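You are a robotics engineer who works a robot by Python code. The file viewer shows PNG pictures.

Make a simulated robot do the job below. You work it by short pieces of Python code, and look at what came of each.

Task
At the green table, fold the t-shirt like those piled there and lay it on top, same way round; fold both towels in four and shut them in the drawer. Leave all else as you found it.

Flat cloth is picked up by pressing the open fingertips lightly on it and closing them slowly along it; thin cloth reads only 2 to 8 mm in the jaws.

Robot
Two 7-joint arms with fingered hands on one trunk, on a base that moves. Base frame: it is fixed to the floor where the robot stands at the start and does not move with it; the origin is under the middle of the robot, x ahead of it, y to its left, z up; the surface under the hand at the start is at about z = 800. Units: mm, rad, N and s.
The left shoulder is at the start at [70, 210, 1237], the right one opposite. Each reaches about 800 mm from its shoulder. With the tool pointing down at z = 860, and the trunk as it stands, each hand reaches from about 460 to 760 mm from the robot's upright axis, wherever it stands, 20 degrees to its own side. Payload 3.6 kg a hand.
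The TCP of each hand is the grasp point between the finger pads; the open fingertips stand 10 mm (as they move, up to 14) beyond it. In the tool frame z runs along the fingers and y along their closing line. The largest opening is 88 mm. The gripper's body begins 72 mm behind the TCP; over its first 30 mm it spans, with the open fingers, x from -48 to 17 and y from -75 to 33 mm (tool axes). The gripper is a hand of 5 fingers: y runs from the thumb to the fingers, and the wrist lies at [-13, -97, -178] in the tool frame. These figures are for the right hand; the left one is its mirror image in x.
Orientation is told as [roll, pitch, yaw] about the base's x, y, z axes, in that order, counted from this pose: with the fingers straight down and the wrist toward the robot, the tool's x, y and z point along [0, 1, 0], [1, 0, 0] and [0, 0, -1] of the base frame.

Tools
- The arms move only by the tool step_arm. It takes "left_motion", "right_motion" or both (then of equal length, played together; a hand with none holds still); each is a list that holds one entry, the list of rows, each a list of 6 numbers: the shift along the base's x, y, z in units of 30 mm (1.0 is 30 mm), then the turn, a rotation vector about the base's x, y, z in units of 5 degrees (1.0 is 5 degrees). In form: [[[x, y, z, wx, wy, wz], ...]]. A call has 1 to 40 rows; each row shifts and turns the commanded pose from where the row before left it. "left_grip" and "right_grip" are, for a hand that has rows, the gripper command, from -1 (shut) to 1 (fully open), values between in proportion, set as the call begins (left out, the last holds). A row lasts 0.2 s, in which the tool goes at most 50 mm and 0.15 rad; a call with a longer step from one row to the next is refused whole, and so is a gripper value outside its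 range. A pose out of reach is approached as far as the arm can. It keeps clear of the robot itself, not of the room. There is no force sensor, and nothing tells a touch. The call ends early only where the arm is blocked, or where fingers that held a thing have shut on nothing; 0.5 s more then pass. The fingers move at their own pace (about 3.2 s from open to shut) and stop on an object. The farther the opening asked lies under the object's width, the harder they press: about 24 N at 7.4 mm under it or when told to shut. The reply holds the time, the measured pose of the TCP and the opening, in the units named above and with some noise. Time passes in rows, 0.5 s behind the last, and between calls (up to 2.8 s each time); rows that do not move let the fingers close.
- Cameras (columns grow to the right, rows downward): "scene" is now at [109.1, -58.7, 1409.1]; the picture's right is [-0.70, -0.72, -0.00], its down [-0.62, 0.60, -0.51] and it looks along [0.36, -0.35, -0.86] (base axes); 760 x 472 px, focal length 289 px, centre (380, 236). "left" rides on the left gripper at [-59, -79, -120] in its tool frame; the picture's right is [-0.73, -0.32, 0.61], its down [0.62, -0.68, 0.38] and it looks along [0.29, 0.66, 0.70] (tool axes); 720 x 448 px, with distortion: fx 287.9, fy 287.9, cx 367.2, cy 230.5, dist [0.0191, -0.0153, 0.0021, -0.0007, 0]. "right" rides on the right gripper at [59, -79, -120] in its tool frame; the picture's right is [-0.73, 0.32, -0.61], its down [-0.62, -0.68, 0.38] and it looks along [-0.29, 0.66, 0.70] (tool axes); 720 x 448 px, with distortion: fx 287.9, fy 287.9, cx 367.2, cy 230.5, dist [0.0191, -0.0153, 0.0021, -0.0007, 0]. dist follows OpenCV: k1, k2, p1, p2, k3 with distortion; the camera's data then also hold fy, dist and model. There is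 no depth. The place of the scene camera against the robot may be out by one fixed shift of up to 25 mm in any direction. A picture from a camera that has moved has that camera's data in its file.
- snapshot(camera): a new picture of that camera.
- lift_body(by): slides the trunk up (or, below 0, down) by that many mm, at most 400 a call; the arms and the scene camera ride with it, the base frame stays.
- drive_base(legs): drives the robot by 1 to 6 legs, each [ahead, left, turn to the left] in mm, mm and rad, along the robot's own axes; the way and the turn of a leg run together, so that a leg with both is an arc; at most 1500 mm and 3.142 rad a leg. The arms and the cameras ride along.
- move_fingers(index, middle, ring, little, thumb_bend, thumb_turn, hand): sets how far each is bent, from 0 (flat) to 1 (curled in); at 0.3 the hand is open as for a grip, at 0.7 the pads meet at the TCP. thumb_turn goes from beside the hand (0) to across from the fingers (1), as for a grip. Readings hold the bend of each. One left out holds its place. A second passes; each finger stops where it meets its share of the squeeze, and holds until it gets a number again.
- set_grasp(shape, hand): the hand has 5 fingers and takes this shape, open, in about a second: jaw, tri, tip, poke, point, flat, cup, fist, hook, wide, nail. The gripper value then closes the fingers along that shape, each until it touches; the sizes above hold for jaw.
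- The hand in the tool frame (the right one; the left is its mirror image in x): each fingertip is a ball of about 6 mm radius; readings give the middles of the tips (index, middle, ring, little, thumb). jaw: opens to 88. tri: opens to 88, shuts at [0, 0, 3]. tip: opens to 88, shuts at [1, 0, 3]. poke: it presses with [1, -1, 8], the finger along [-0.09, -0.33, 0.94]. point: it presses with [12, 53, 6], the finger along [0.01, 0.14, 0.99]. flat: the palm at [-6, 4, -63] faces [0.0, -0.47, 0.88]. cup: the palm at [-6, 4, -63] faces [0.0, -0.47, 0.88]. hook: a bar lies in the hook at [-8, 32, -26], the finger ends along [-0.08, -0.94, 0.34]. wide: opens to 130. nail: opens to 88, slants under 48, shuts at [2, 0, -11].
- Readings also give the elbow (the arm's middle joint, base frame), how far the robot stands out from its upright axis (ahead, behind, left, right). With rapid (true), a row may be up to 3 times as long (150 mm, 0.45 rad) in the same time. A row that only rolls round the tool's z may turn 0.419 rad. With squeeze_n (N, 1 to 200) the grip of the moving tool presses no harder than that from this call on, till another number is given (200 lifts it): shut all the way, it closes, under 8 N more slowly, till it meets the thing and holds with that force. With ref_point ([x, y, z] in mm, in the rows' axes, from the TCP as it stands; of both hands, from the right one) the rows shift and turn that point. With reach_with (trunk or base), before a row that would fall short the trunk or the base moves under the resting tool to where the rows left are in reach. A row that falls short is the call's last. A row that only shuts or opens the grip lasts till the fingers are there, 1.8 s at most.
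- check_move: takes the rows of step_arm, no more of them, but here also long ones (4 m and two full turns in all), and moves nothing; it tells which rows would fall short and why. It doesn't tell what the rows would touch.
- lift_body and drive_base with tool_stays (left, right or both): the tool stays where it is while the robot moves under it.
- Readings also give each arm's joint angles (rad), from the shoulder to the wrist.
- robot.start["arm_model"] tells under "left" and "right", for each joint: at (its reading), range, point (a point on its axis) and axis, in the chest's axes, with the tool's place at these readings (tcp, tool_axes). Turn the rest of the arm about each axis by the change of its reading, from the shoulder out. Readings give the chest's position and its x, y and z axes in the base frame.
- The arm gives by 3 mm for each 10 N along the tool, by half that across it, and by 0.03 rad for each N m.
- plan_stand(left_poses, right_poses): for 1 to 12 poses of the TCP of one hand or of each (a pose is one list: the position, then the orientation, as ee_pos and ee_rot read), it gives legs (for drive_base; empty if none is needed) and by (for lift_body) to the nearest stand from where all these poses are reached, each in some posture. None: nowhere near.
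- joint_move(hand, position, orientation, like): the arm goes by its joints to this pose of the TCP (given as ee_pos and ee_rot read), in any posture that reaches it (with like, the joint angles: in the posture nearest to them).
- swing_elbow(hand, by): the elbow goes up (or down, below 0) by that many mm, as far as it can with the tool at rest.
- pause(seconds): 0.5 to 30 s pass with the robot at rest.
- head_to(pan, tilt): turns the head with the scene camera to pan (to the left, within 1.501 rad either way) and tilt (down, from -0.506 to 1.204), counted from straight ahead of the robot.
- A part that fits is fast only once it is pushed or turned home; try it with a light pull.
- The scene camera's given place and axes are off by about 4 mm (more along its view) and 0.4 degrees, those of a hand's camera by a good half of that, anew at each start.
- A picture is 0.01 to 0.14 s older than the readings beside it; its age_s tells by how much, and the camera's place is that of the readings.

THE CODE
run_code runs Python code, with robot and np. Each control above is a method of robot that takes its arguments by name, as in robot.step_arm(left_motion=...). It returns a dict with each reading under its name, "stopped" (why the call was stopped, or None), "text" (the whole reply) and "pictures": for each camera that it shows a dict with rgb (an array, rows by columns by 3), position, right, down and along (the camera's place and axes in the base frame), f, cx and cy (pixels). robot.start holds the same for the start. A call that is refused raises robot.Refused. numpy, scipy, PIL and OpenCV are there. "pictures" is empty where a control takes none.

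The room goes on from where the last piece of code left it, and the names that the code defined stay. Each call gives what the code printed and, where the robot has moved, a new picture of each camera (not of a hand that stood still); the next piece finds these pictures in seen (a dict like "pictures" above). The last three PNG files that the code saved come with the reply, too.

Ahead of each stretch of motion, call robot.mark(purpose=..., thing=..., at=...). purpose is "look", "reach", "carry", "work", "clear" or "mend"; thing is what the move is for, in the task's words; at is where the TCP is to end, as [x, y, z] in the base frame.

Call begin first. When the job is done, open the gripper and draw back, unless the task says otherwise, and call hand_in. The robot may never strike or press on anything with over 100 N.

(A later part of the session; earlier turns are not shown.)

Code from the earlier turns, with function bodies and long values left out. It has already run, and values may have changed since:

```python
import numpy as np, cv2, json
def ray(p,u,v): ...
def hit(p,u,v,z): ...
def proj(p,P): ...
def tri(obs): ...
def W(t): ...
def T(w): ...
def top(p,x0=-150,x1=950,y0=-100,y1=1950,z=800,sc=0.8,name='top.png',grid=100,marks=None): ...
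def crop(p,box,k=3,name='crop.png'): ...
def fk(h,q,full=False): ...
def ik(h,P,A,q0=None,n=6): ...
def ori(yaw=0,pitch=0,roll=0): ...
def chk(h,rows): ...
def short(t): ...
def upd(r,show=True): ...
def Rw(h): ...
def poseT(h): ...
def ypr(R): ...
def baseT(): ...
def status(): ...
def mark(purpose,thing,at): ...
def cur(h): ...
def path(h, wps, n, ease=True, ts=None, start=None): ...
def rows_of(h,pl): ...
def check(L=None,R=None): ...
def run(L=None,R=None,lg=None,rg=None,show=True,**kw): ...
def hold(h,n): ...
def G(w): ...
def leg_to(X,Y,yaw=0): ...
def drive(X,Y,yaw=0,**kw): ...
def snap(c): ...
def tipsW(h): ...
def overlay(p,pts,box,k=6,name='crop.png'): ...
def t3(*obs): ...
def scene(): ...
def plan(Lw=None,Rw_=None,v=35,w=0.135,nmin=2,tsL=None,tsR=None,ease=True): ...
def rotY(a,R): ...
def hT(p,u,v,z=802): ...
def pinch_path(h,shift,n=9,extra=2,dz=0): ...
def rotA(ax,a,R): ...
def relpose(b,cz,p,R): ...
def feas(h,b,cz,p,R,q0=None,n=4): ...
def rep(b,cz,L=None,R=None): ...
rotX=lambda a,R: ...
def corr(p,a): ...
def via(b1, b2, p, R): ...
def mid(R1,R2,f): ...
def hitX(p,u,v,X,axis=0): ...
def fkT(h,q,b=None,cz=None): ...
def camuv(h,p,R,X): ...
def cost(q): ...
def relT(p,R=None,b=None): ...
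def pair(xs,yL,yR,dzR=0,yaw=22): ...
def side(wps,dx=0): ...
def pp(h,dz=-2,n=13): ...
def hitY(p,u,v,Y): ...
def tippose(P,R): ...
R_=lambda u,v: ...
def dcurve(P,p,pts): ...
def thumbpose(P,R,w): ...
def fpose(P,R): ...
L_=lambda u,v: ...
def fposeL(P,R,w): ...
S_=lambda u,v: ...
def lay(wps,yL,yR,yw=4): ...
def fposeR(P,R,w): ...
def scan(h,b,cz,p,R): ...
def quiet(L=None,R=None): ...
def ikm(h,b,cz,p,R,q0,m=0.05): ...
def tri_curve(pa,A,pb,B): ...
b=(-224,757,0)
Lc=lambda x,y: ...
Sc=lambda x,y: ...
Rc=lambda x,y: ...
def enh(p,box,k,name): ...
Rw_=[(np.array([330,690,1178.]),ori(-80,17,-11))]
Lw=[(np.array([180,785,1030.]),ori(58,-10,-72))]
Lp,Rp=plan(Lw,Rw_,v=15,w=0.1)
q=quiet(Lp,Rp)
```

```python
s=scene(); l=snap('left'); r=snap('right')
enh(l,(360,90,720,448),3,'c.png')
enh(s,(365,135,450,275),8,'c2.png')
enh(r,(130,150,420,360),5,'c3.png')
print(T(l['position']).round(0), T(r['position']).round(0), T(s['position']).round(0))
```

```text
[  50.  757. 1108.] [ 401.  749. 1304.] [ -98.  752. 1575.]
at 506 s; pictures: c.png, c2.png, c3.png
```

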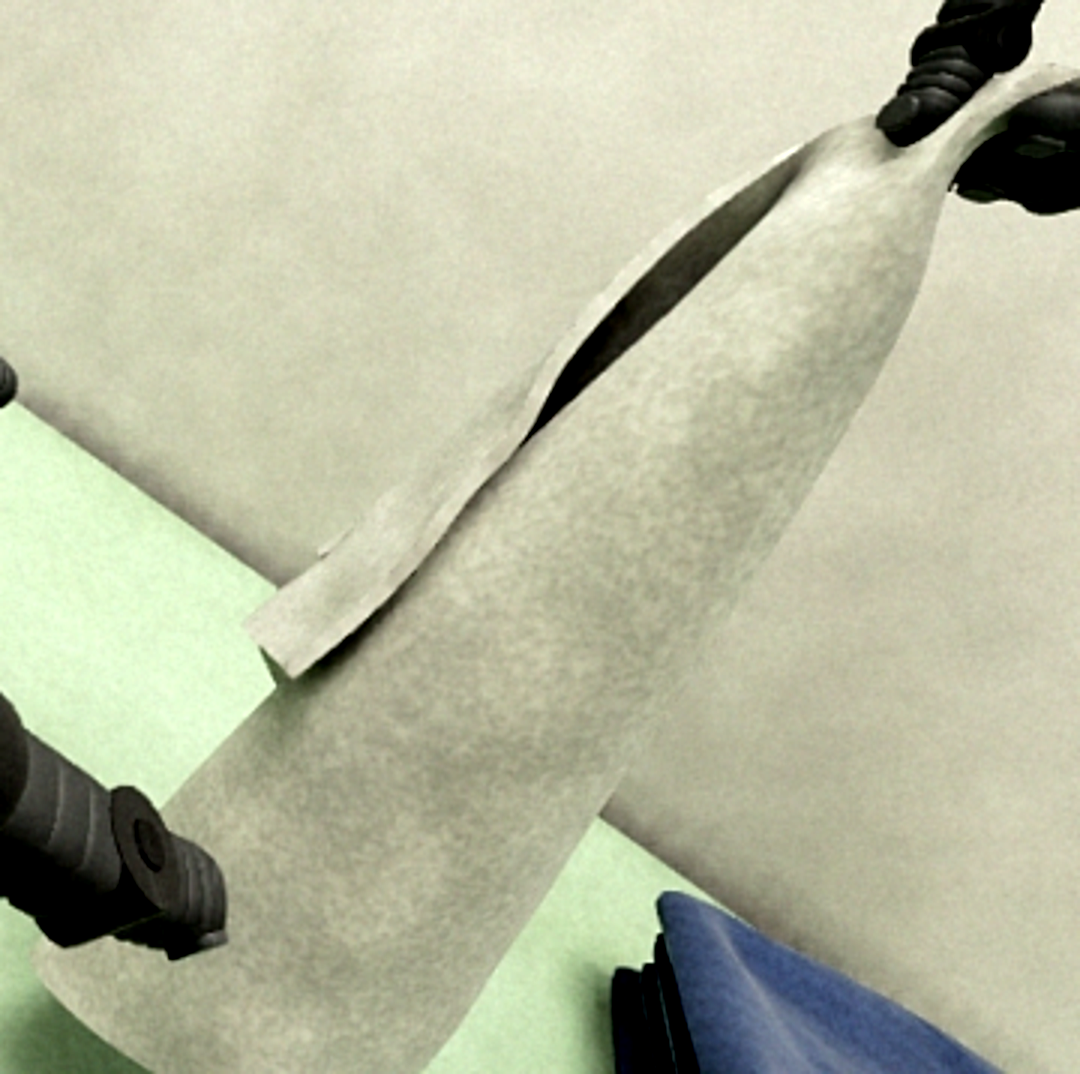

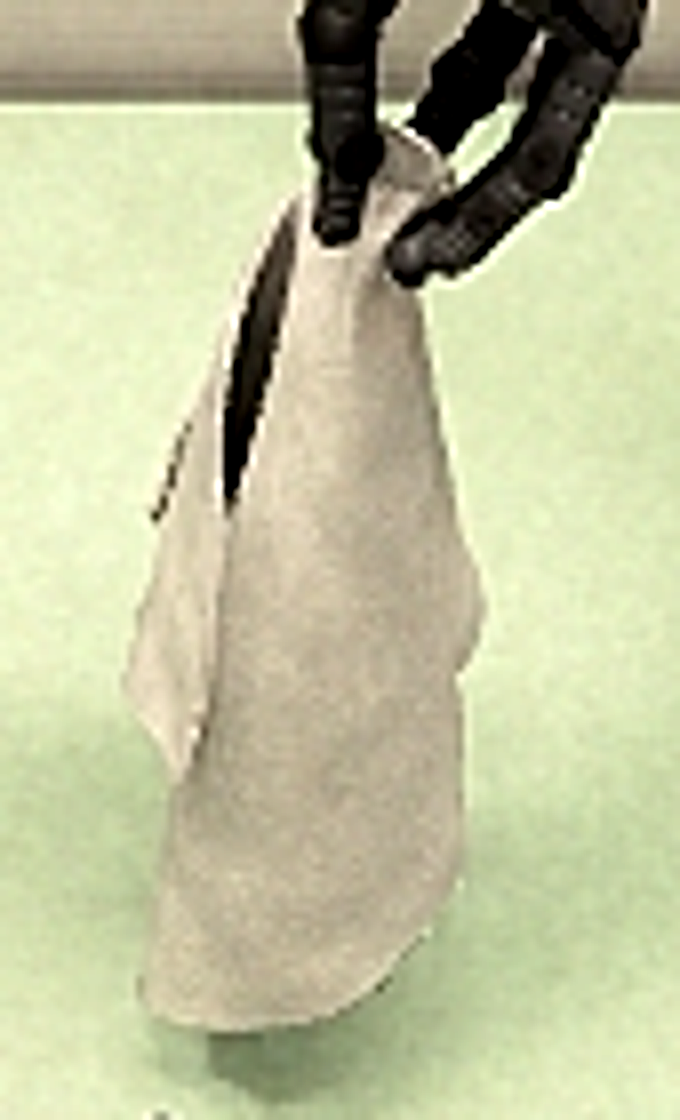

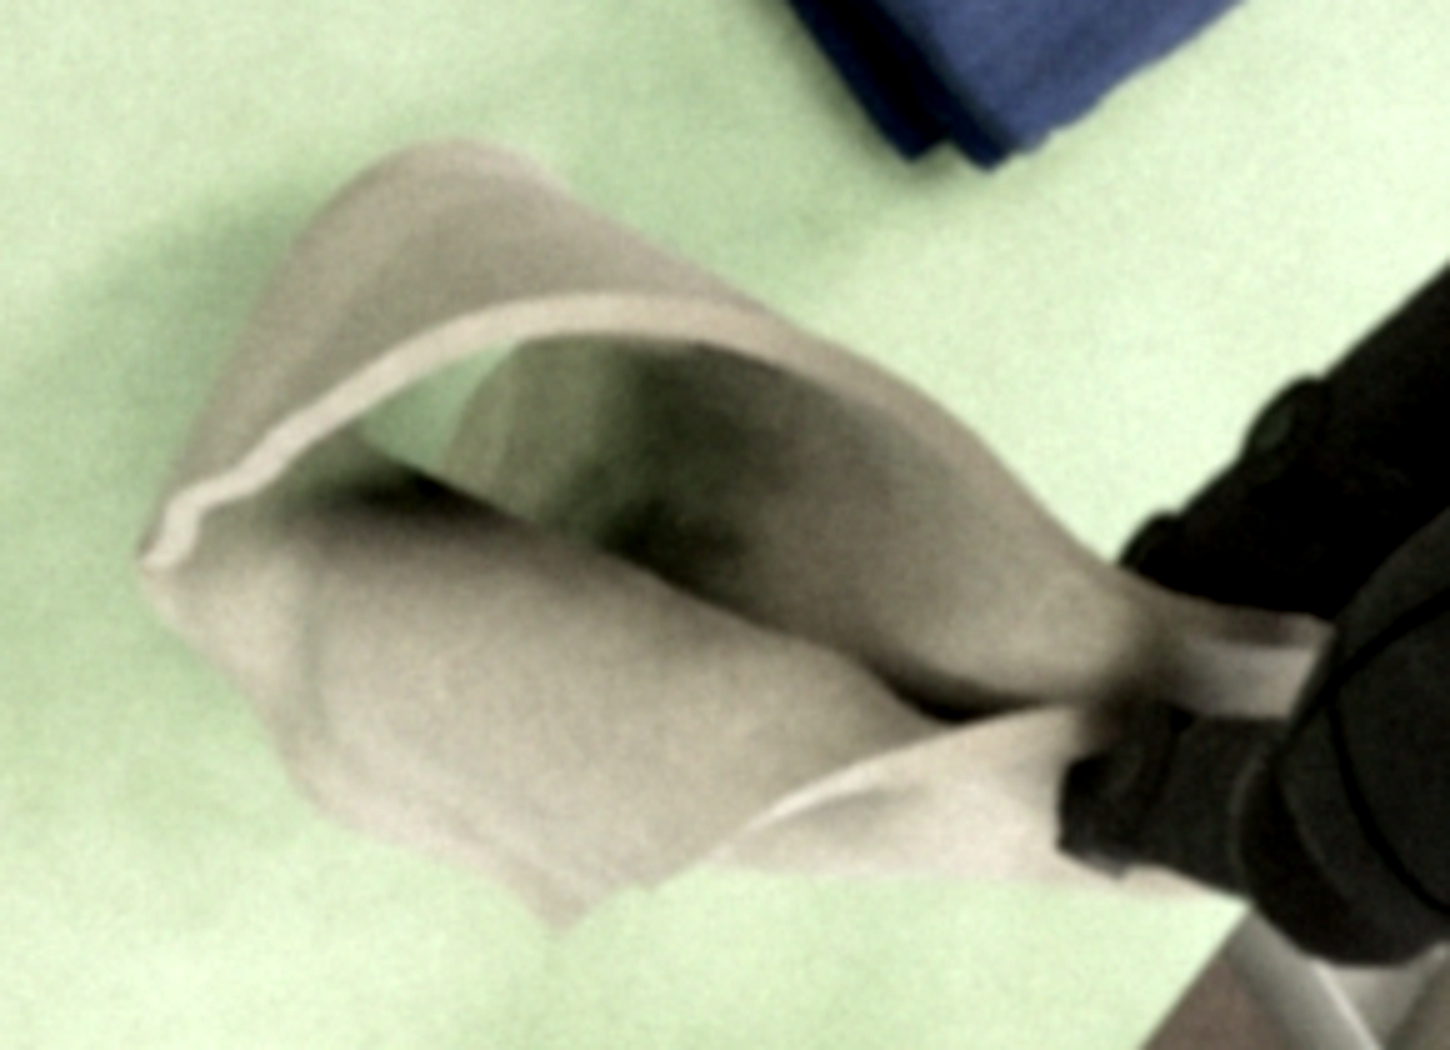

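```python
s=scene(); l=snap('left'); r=snap('right')
enh(l,(400,200,580,350),6,'c.png')
enh(s,(365,135,450,275),8,'c2.png')
enh(r,(130,150,420,360),5,'c3.png')
```

```text
at 509 s; pictures: c.png, c2.png, c3.png
```

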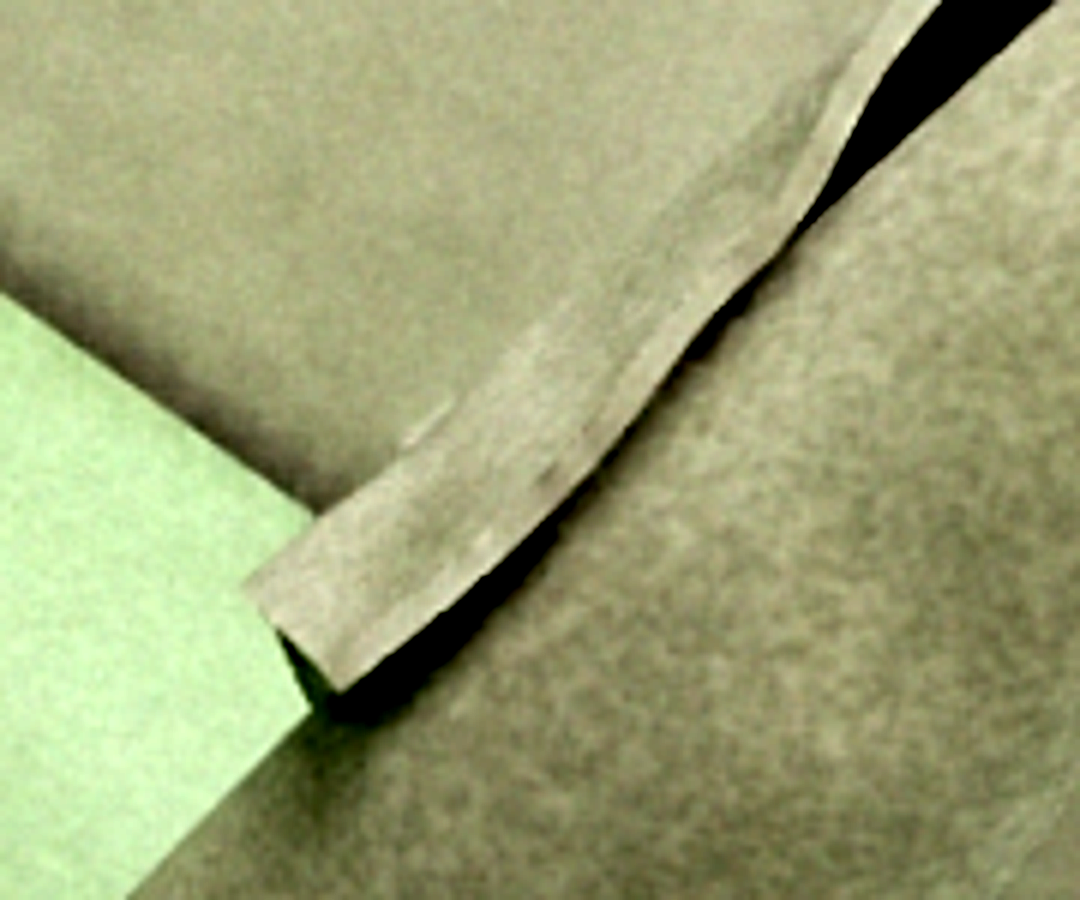

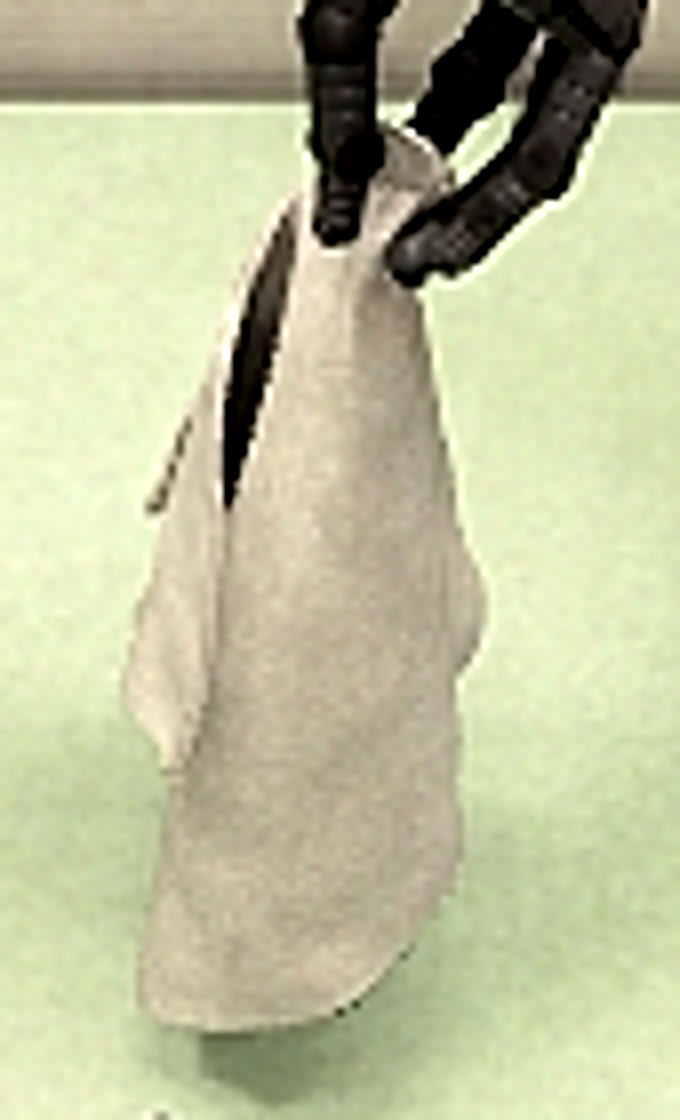

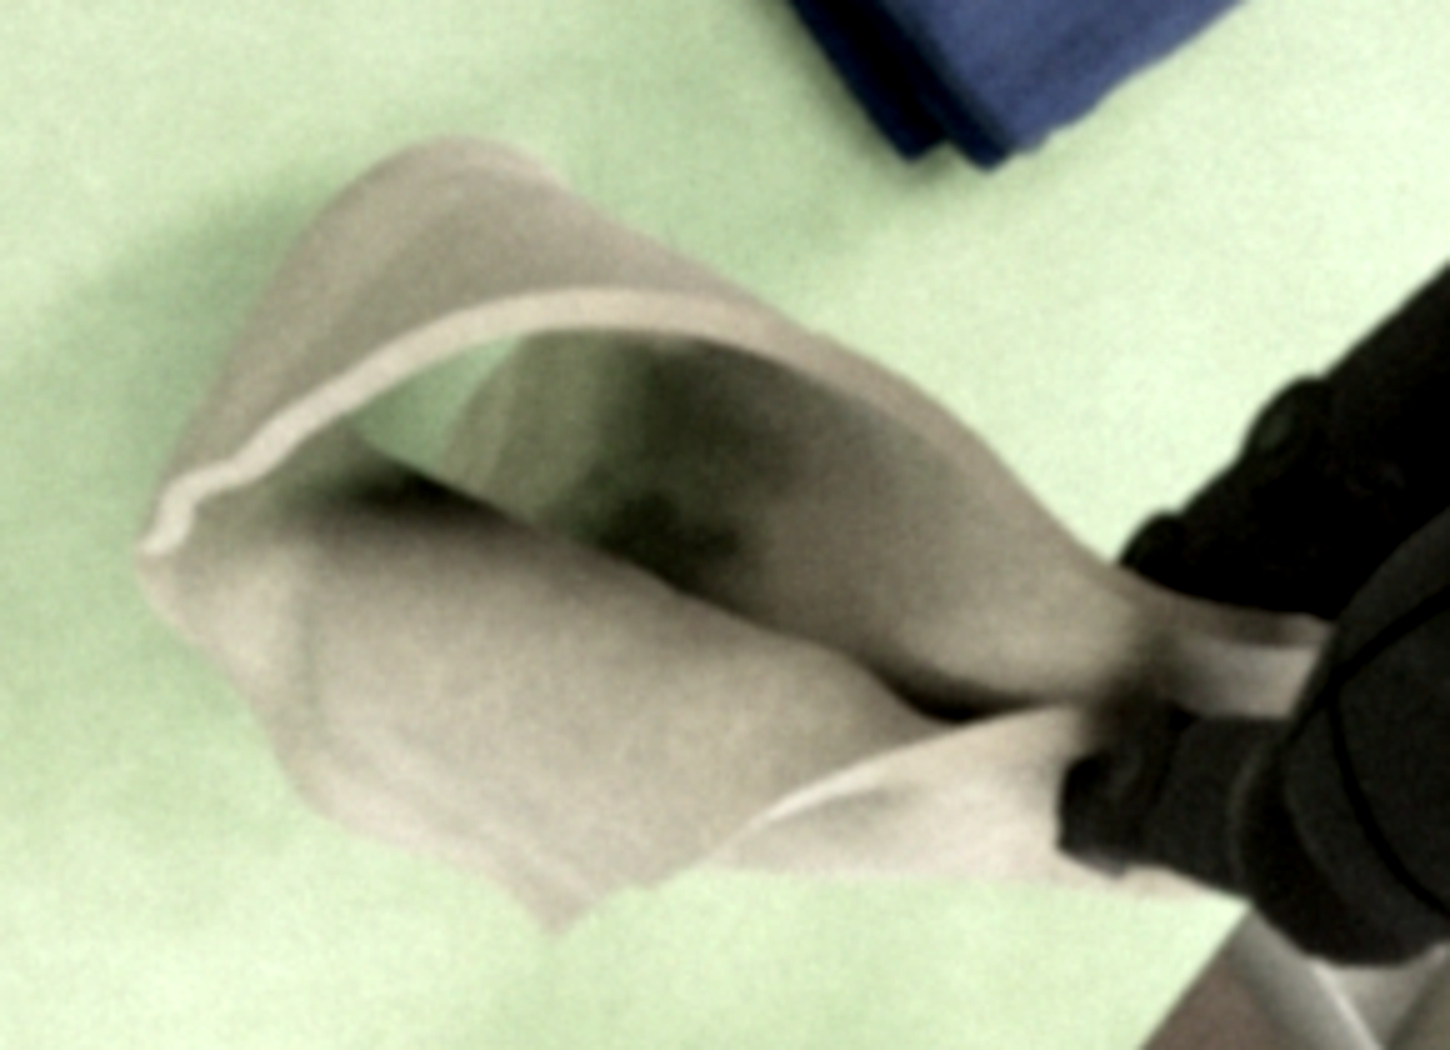

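```python
Lc=lambda x,y:(400+x/6,200+y/6); Sc=lambda x,y:(365+x/8,135+y/8); Rc=lambda x,y:(130+x/5,150+y/5)
print('A',t3((l,*Lc(338,692)),(s,*Sc(182,778)),(r,*Rc(560,935))))
print("A'",t3((l,*Lc(402,446)),(s,*Sc(152,515)),(r,*Rc(150,550))))
print('edge A')
Bs=[Sc(*p) for p in [(182,778),(205,720),(216,640),(222,540),(222,440),(228,350),(255,270),(295,205)]]
Al=[Lc(*p) for p in [(420,625),(520,545),(620,440),(700,330),(780,250),(850,130),(930,10)]]
_=tri_curve(l,Al,s,Bs)
print('edge A (l,r)')
Br=[Rc(*p) for p in [(560,935),(610,895),(660,882),(710,855),(760,820),(830,785),(920,745),(1040,712),(1080,710)]]
_=tri_curve(l,Al,r,Br)
print('hem A (s,r)')
Bs=[Sc(*p) for p in [(182,778),(150,740),(125,700),(122,670),(135,620),(160,540)]]
Ar=[Rc(*p) for p in [(500,880),(430,850),(350,825),(290,770),(240,690),(170,620),(140,575)]]
_=tri_curve(r,Ar,s,Bs)
print("edge A' (r,l)")
for z in (1000,1050,1100): print(z,[hT(r,*Rc(*p),z=z).round(0)[:2] for p in [(150,550),(300,440),(450,330),(600,310),(800,360)]])
print('roll left silhouette', [hitX(l,*Lc(*p),X).round(0) for p in [(310,712),(130,895),(830,205),(1050,5)] for X in (290,)])
```

```text
[282.4 736.3 996.5] [0.3 3.8 3.8]
A [282.40682759 736.27589558 996.48865904]
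[385.7 743.5 995.9] [1.2 2.9 1.7]
A' [385.6806173  743.45325406 995.94909909]
edge A
(470.0, 304.1666666666667) 0.0 [496. 712. 922.]
(486.6666666666667, 290.8333333333333) 0.0 [386. 718. 993.]
(503.3333333333333, 273.3333333333333) 0.0 [ 350.  720. 1030.]
(516.6666666666666, 255.0) 0.0 [ 350.  721. 1052.]
(530.0, 241.66666666666666) 0.0 [ 227.  735. 1085.]
(541.6666666666666, 221.66666666666666) 0.0 [ 363.  720. 1088.]
(555.0, 201.66666666666666) 2.3 [ 349.  723. 1109.]
edge A (l,r)
(470.0, 304.1666666666667) 0.0 [ 287.  733. 1010.]
(486.6666666666667, 290.8333333333333) 0.0 [ 291.  729. 1026.]
(503.3333333333333, 273.3333333333333) 0.1 [ 296.  727. 1044.]
(516.6666666666666, 255.0) 0.0 [ 302.  727. 1061.]
(530.0, 241.66666666666666) 0.1 [ 307.  725. 1074.]
(541.6666666666666, 221.66666666666666) 0.0 [ 313.  726. 1091.]
(555.0, 201.66666666666666) 0.0 [ 320.  727. 1109.]
hem A (s,r)
(230.0, 326.0) 0.0 [ 317.  742. 1051.]
(216.0, 320.0) 0.0 [ 321.  746. 1026.]
(200.0, 315.0) 2.0 [325. 751. 993.]
(188.0, 304.0) 2.9 [337. 752. 977.]
(178.0, 288.0) 0.0 [352. 750. 957.]
(164.0, 274.0) 0.2 [369. 750. 933.]
(158.0, 265.0) 0.0 [379. 749. 929.]
edge A' (r,l)
1000 [array([386., 745.]), array([388., 717.]), array([390., 685.]), array([377., 660.]), array([344., 631.])]
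1050 [array([389., 746.]), array([390., 722.]), array([392., 695.]), array([381., 674.]), array([354., 651.])]
1100 [array([391., 746.]), array([392., 727.]), array([394., 706.]), array([385., 689.]), array([363., 670.])]
roll left silhouette [array([290., 737., 987.]), array([290., 741., 944.]), array([ 290.,  726., 1084.]), array([ 290.,  721., 1115.])]
at 509 s; pictures: none, as the robot has not moved
```

```python
for o in [(70,-25,-55),(75,-30,-50),(80,-30,-55),(70,-35,-60),(65,-35,-60),(80,-20,-60),(85,-30,-50),(60,-40,-60)]:
    R=ori(*o)
    w0=thumbpose(np.array([280,716,1100.]),R,40); w1=thumbpose(np.array([335,725,1092.]),R,40); w2=thumbpose(np.array([312,738,1020.]),R,40)
    Lp_,_=plan([w0,w1,w2],None,v=20,w=0.1)
    z_=R[:,2]
    print(o,'zyaw %.0f zel %.0f'%(np.degrees(np.arctan2(z_[1],z_[0])),np.degrees(np.arcsin(z_[2]))),len(Lp_),quiet(Lp_,None))
```

```text
(70, -25, -55) zyaw -4 zel -31 29 row 17, 18 (row 17: the arm would meet the robot's body; short by 9.0 mm and 0.035 rad; the last pose is in reach with the trunk m
(75, -30, -50) zyaw 8 zel -34 31 row 15, 16, 17, 18, 19, 20 (row 15: the arm would meet the robot's body; short by 9.0 mm and 0.035 rad; the last pose is in reach 
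(80, -30, -55) zyaw 9 zel -30 31 row 14, 15, 16, 17, 18, 19, 20 (row 14: the arm would meet the robot's body; short by 6.0 mm and 0.017 rad; no clear posture reach
(70, -35, -60) zyaw -2 zel -24 30 ok
(65, -35, -60) zyaw -7 zel -24 30 ok
(80, -20, -60) zyaw 1 zel -28 29 row 14, 15, 16, 17, 18 (row 14: the arm would meet the robot's body; short by 5.0 mm and 0.017 rad; the last pose is in reach with
(85, -30, -50) zyaw 18 zel -34 33 row 14, 15, 16, 17, 18, 19, 20, 21, 22 (row 14: the arm would meet the robot's body; short by 7.0 mm and 0.035 rad; no clear postu
(60, -40, -60) zyaw -10 zel -23 31 ok
at 511 s; pictures: scene
```

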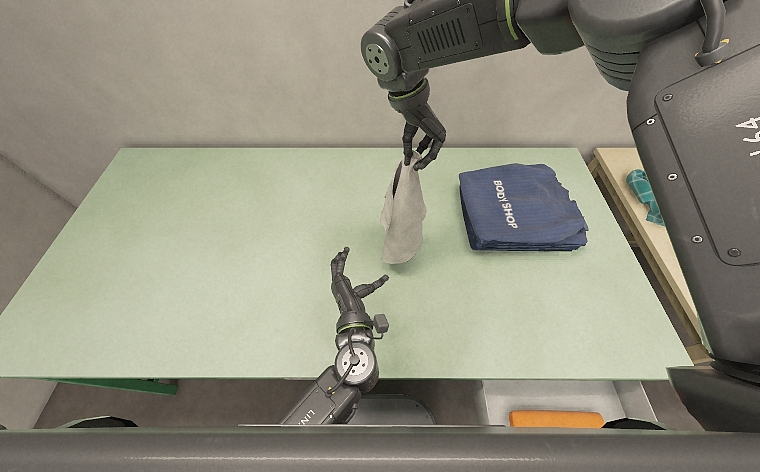

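```python
RC=ori(70,-35,-60)
w0=thumbpose(np.array([292,718,1112.]),RC,38)
Lp,_=plan([w0],None,v=18,w=0.08)
q=quiet(Lp,None); print(len(Lp),q)
if q=='ok':
    mark('mend','white towel',w0[0])
    run(Lp,None,lg=G(38),show=False)
    status(); print(T(tipsW('left')).round(0))
    s=scene(); l=snap('left'); r=snap('right')
    enh(l,(300,150,600,448),4,'c.png')
    enh(s,(345,135,450,275),8,'c2.png')
    enh(r,(130,150,420,400),4,'c3.png')
```

```text
12 ok
l [ 297.7  739.1 1128.3] [ 69.5 -34.7 -59.9] w 38.6 elb [ -70.  915. 1109.] q [ 0.23 -0.1  -0.93  1.56 -1.42 -1.41  2.16]
r [ 329.6  689.9 1178.9] [-80.   16.8 -11.2] w 0.0 elb [ 134.  566. 1499.] q [ 1.97  0.   -2.42  1.17  2.16 -1.41  2.14]
base [-2.240e+02  7.569e+02 -1.000e-01] chest z 1399.2 t 516.8
[[ 310.  754. 1145.]
 [ 305.  764. 1135.]
 [ 298.  773. 1127.]
 [ 286.  783. 1122.]
 [ 292.  719. 1113.]]
at 517 s; pictures: scene, left, c.png, c2.png, c3.png
```

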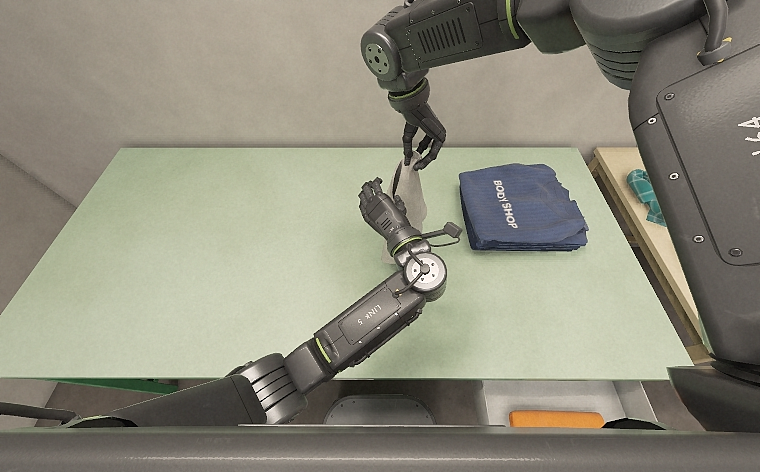

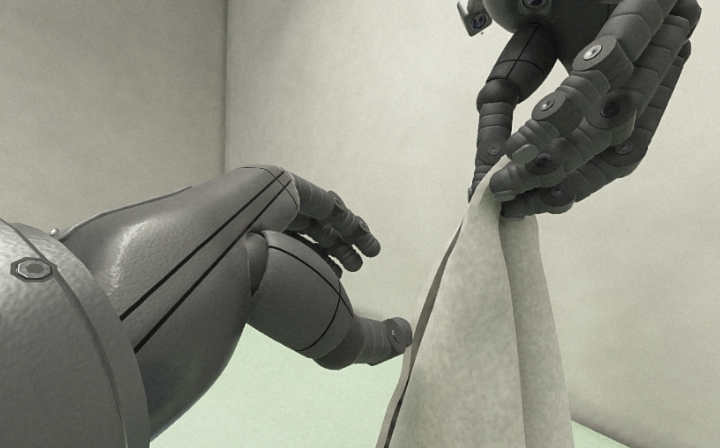

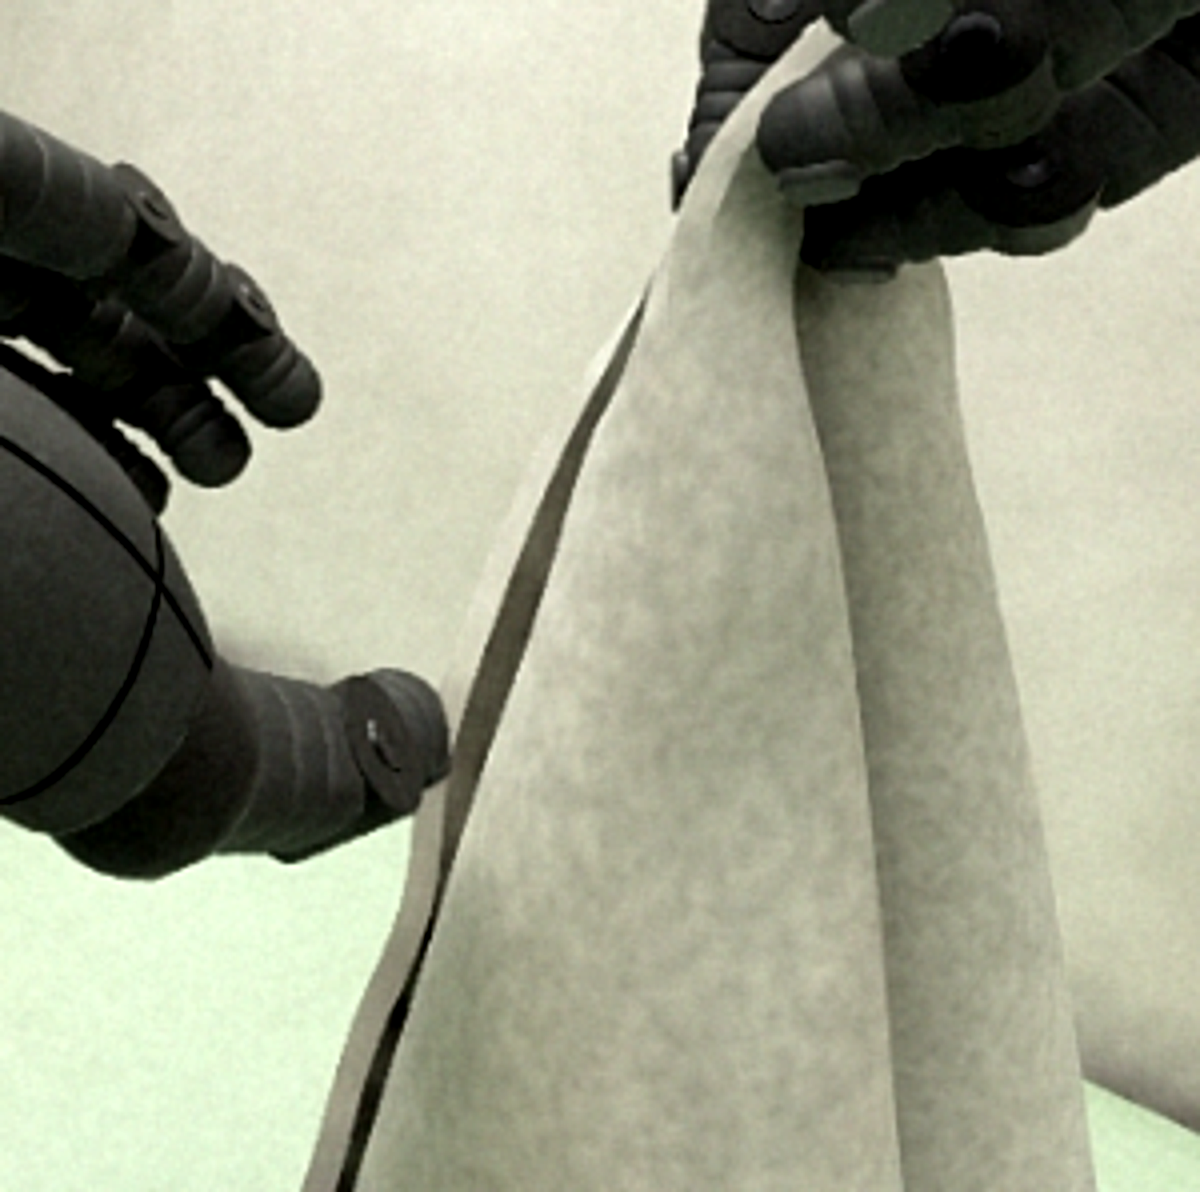

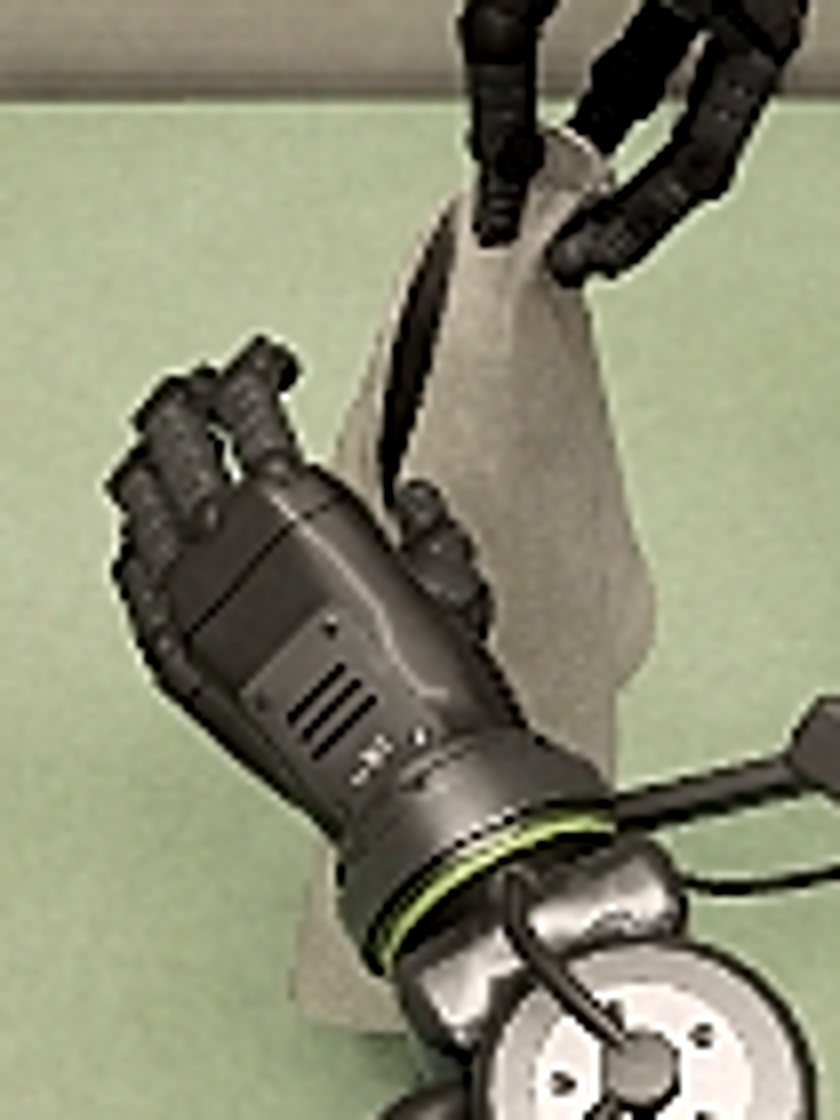

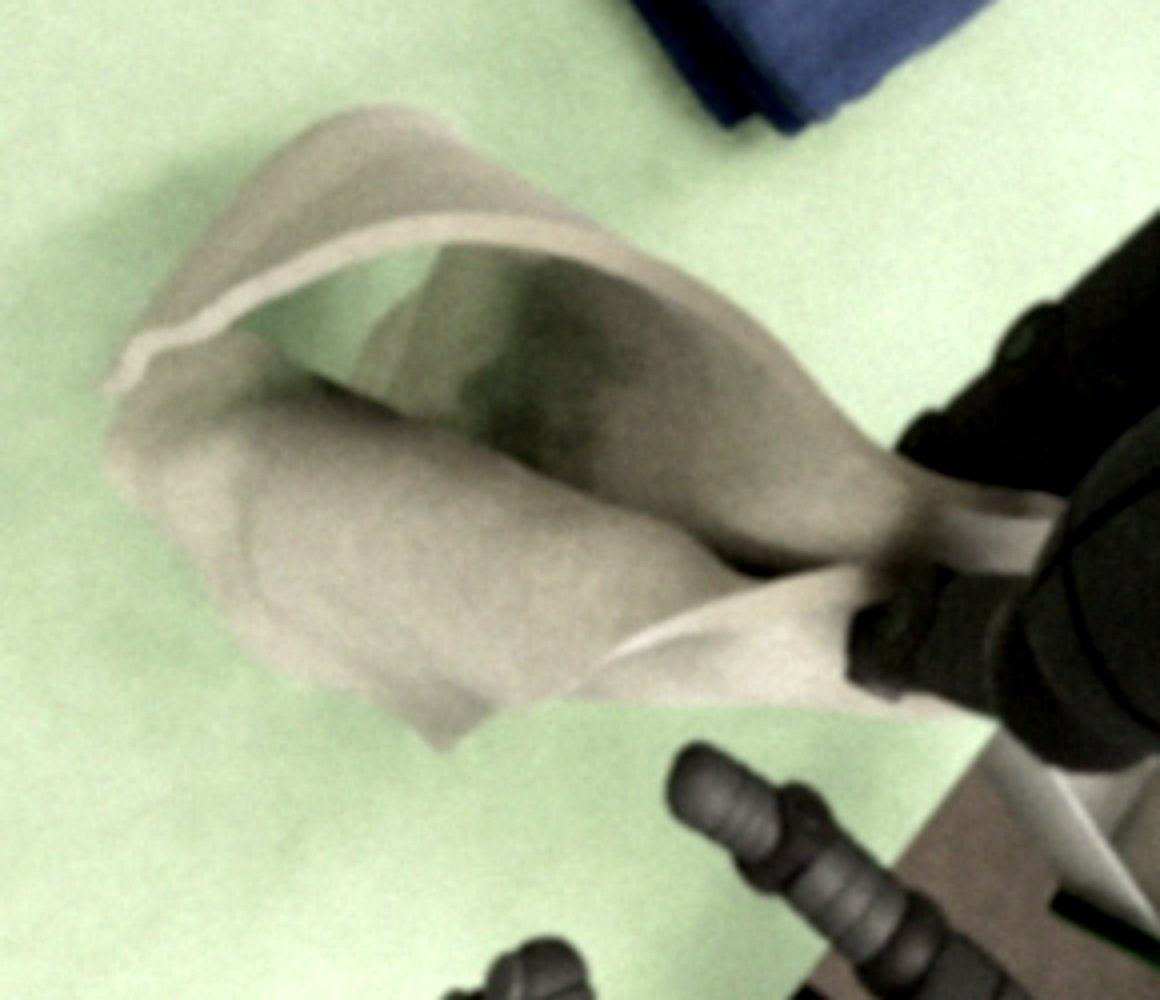

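```python
Lc=lambda x,y:(300+x/4,150+y/4); Sc=lambda x,y:(345+x/8,135+y/8); Rc=lambda x,y:(130+x/4,150+y/4)
print('inner side of edge (l,s)')
Bs=[Sc(*p) for p in [(380,560),(380,480),(380,420),(385,360),(405,295),(430,240),(455,205)]]
Al=[Lc(*p) for p in [(440,870),(445,790),(465,710),(495,620),(530,520),(570,430),(610,360)]]
_=tri_curve(l,Al,s,Bs)
print('edge (l,r)')
Br=[Rc(*p) for p in [(445,752),(490,715),(540,703),(570,690),(610,660),(660,632),(730,597),(820,568),(865,568)]]
Al=[Lc(*p) for p in [(320,1185),(365,1040),(410,930),(430,800),(455,700),(485,610),(520,510),(560,425),(605,355)]]
_=tri_curve(l,Al,r,Br)
print('roll silhouette (l,s)')
Bs=[Sc(*p) for p in [(385,540),(392,495),(410,440),(432,370),(445,300),(455,230)]]
Al=[Lc(*p) for p in [(450,865),(480,780),(515,670),(550,560),(590,440)]]
_=tri_curve(l,Al,s,Bs)
```

```text
inner side of edge (l,s)
(410.0, 367.5) 0.1 [ 314.  723. 1083.]
(411.25, 347.5) 0.1 [ 314.  724. 1094.]
(416.25, 327.5) 0.0 [ 318.  724. 1105.]
(423.75, 305.0) 0.0 [ 323.  724. 1116.]
(432.5, 280.0) 0.1 [ 328.  723. 1130.]
(442.5, 257.5) 0.0 [ 331.  720. 1144.]
(452.5, 240.0) 0.1 [ 333.  716. 1154.]
edge (l,r)
(380.0, 446.25) 0.0 [ 296.  725. 1045.]
(391.25, 410.0) 0.0 [ 302.  724. 1063.]
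(402.5, 382.5) 0.0 [ 306.  722. 1078.]
(407.5, 350.0) 0.0 [ 313.  725. 1093.]
(413.75, 325.0) 0.0 [ 318.  726. 1105.]
(421.25, 302.5) 0.0 [ 322.  725. 1118.]
(430.0, 277.5) 0.0 [ 328.  724. 1131.]
(440.0, 256.25) 0.0 [ 332.  722. 1144.]
(451.25, 238.75) 0.0 [ 335.  718. 1154.]
roll silhouette (l,s)
(412.5, 366.25) 0.0 [ 312.  721. 1085.]
(420.0, 345.0) 0.0 [ 314.  719. 1098.]
(428.75, 317.5) 0.1 [ 315.  716. 1114.]
(437.5, 290.0) 0.1 [ 316.  713. 1130.]
(447.5, 260.0) 0.0 [ 319.  711. 1146.]
at 517 s; pictures: none, as the robot has not moved
```

```python
ws=[thumbpose(np.array(p,float),RC,38) for p in [(318,718,1119),(337,717,1112),(337,719,1092)]]
Lp,_=plan(ws,None,v=7,w=0.08)
q=quiet(Lp,None); print(len(Lp),q)
if q=='ok':
    mark('mend','white towel',ws[-1][0])
    run(Lp,None,show=False)
    status(); print(T(tipsW('left')).round(0))
    s=scene(); l=snap('left'); r=snap('right')
    enh(l,(300,150,600,448),4,'c.png')
    enh(s,(345,135,450,275),8,'c2.png')
    enh(r,(130,150,420,400),4,'c3.png')
```

```text
16 ok
l [ 342.4  739.7 1108.4] [ 69.5 -34.7 -59.9] w 38.6 elb [ -31.  913. 1124.] q [ 0.37 -0.1  -0.95  1.35 -1.33 -1.4   2.29]
r [ 329.7  689.8 1178.9] [-80.   16.7 -11.2] w 0.0 elb [ 134.  566. 1500.] q [ 1.97  0.   -2.42  1.17  2.16 -1.41  2.14]
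base [-2.240e+02  7.569e+02 -1.000e-01] chest z 1399.8 t 520.9
[[ 354.  755. 1125.]
 [ 350.  765. 1115.]
 [ 343.  774. 1107.]
 [ 330.  784. 1102.]
 [ 337.  720. 1093.]]
at 521 s; pictures: scene, left, c.png, c2.png, c3.png
```

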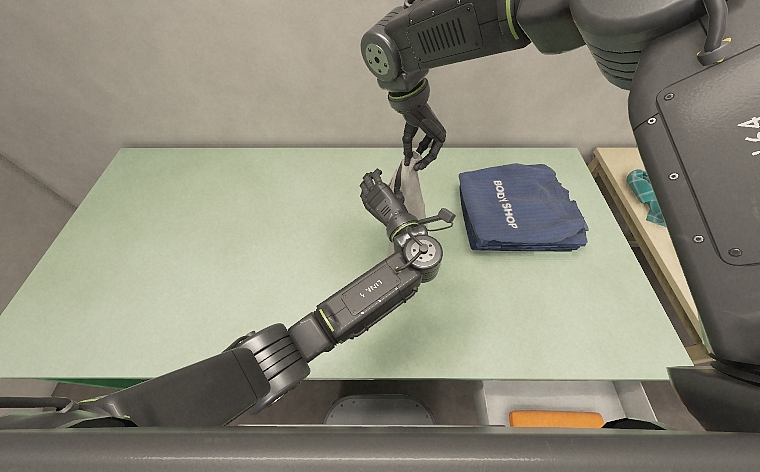

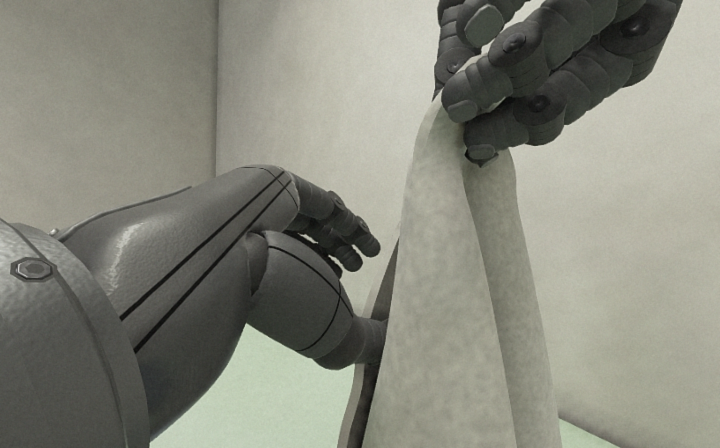

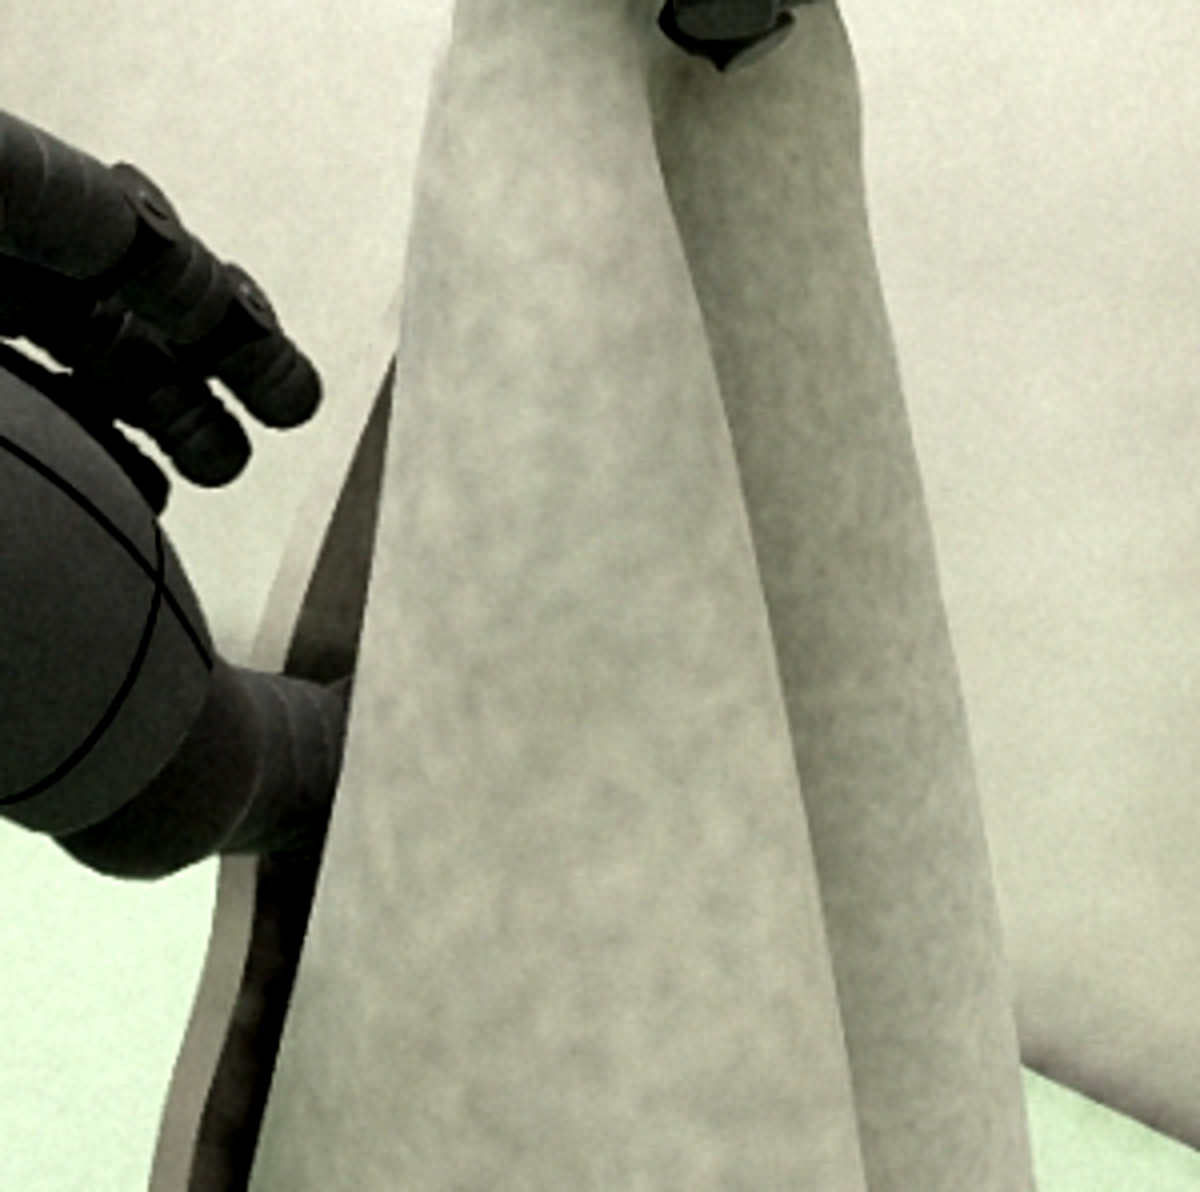

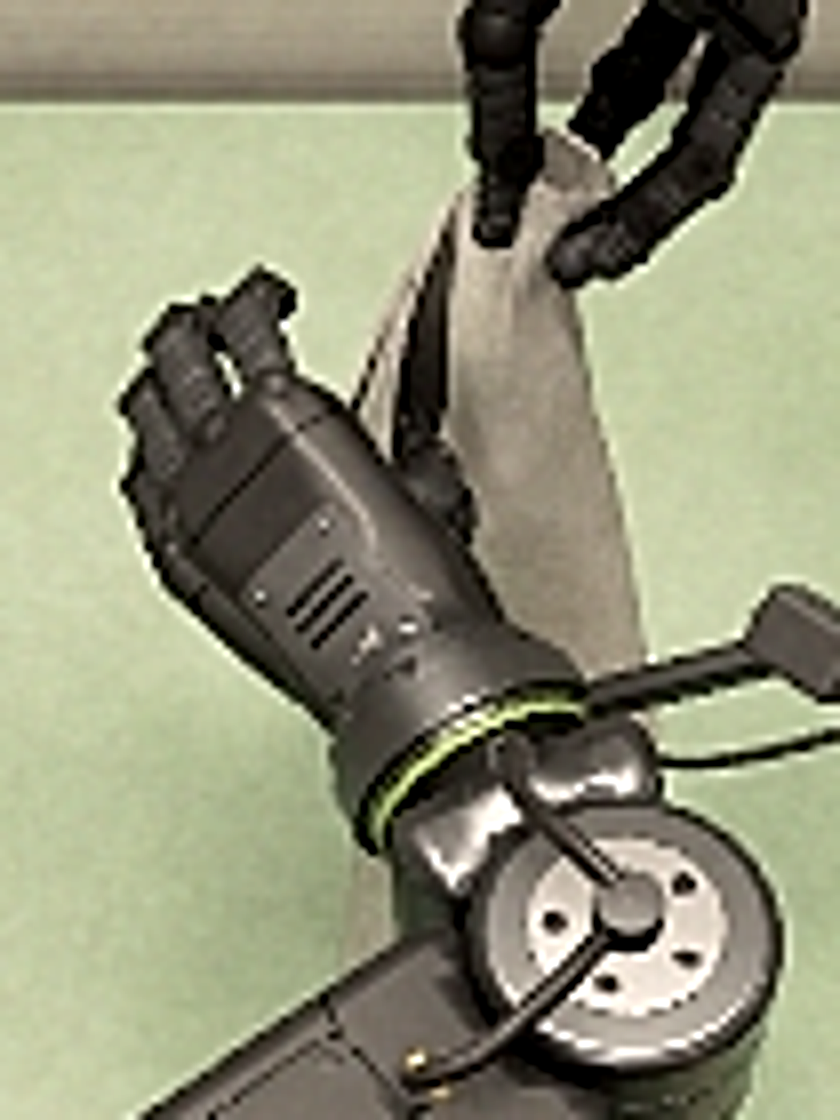

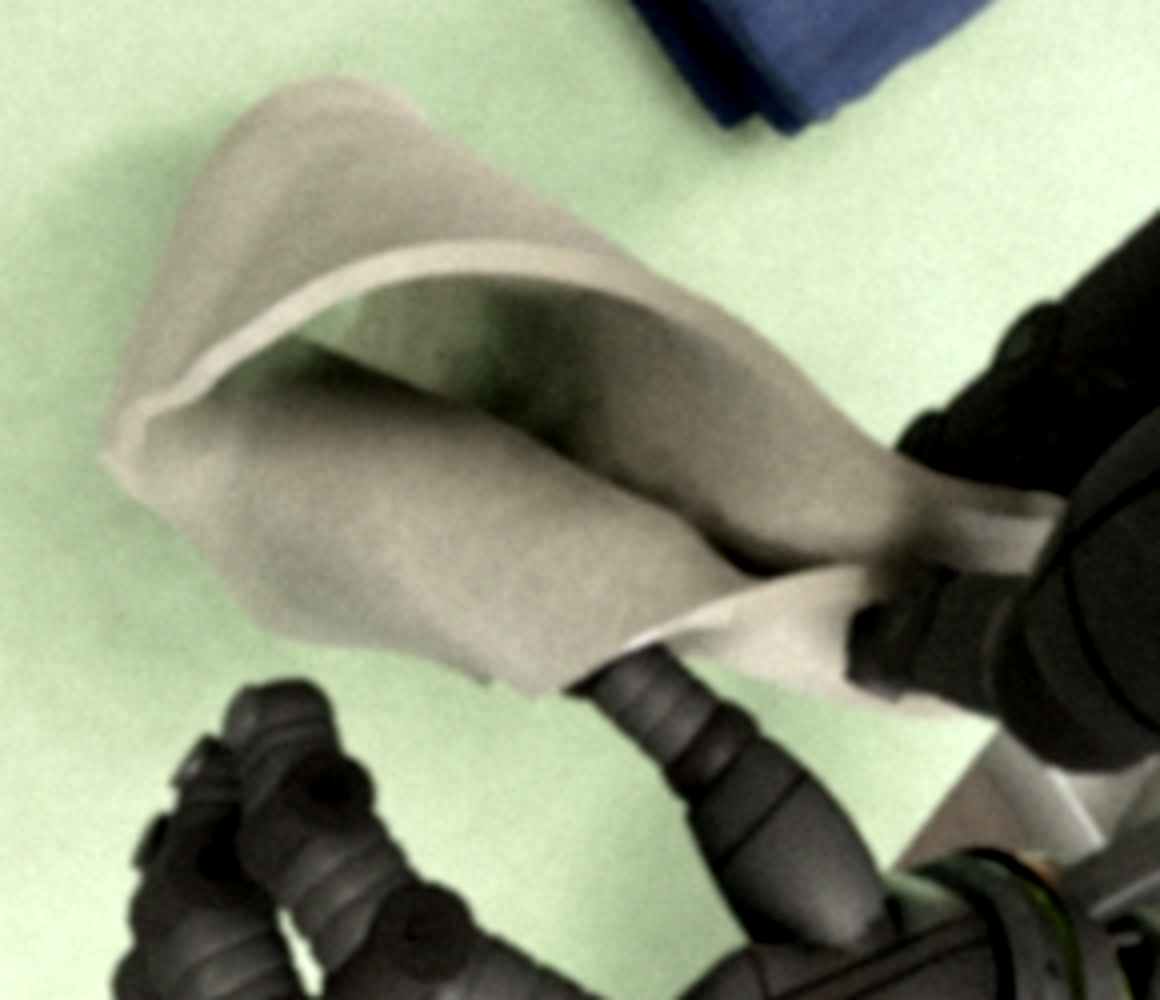

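```python
ws=[thumbpose(np.array(p,float),RC,38) for p in [(328,724,1058),(315,733,1022)]]
Lp,_=plan(ws,None,v=10,w=0.08)
q=quiet(Lp,None); print(len(Lp),q)
if q=='ok':
    mark('mend','white towel',ws[-1][0])
    run(Lp,None,show=False)
    status(); print(T(tipsW('left')).round(0))
    s=scene(); l=snap('left'); r=snap('right')
    enh(l,(250,150,550,448),4,'c.png')
    enh(s,(345,135,450,275),8,'c2.png')
    enh(r,(130,150,420,400),4,'c3.png')
```

```text
10 ok
l [ 320.4  753.4 1038.3] [ 69.5 -34.7 -59.9] w 38.6 elb [ -49.  920. 1115.] q [ 0.31 -0.08 -0.98  1.2  -1.4  -1.4   2.5 ]
r [ 329.6  689.9 1178.9] [-80.   16.7 -11.2] w 0.0 elb [ 134.  566. 1500.] q [ 1.97  0.   -2.42  1.17  2.16 -1.41  2.14]
base [-2.240e+02  7.569e+02 -1.000e-01] chest z 1399.8 t 524.7
[[ 332.  769. 1055.]
 [ 328.  779. 1045.]
 [ 321.  788. 1037.]
 [ 309.  798. 1032.]
 [ 315.  734. 1023.]]
at 525 s; pictures: scene, left, c.png, c2.png, c3.png
```

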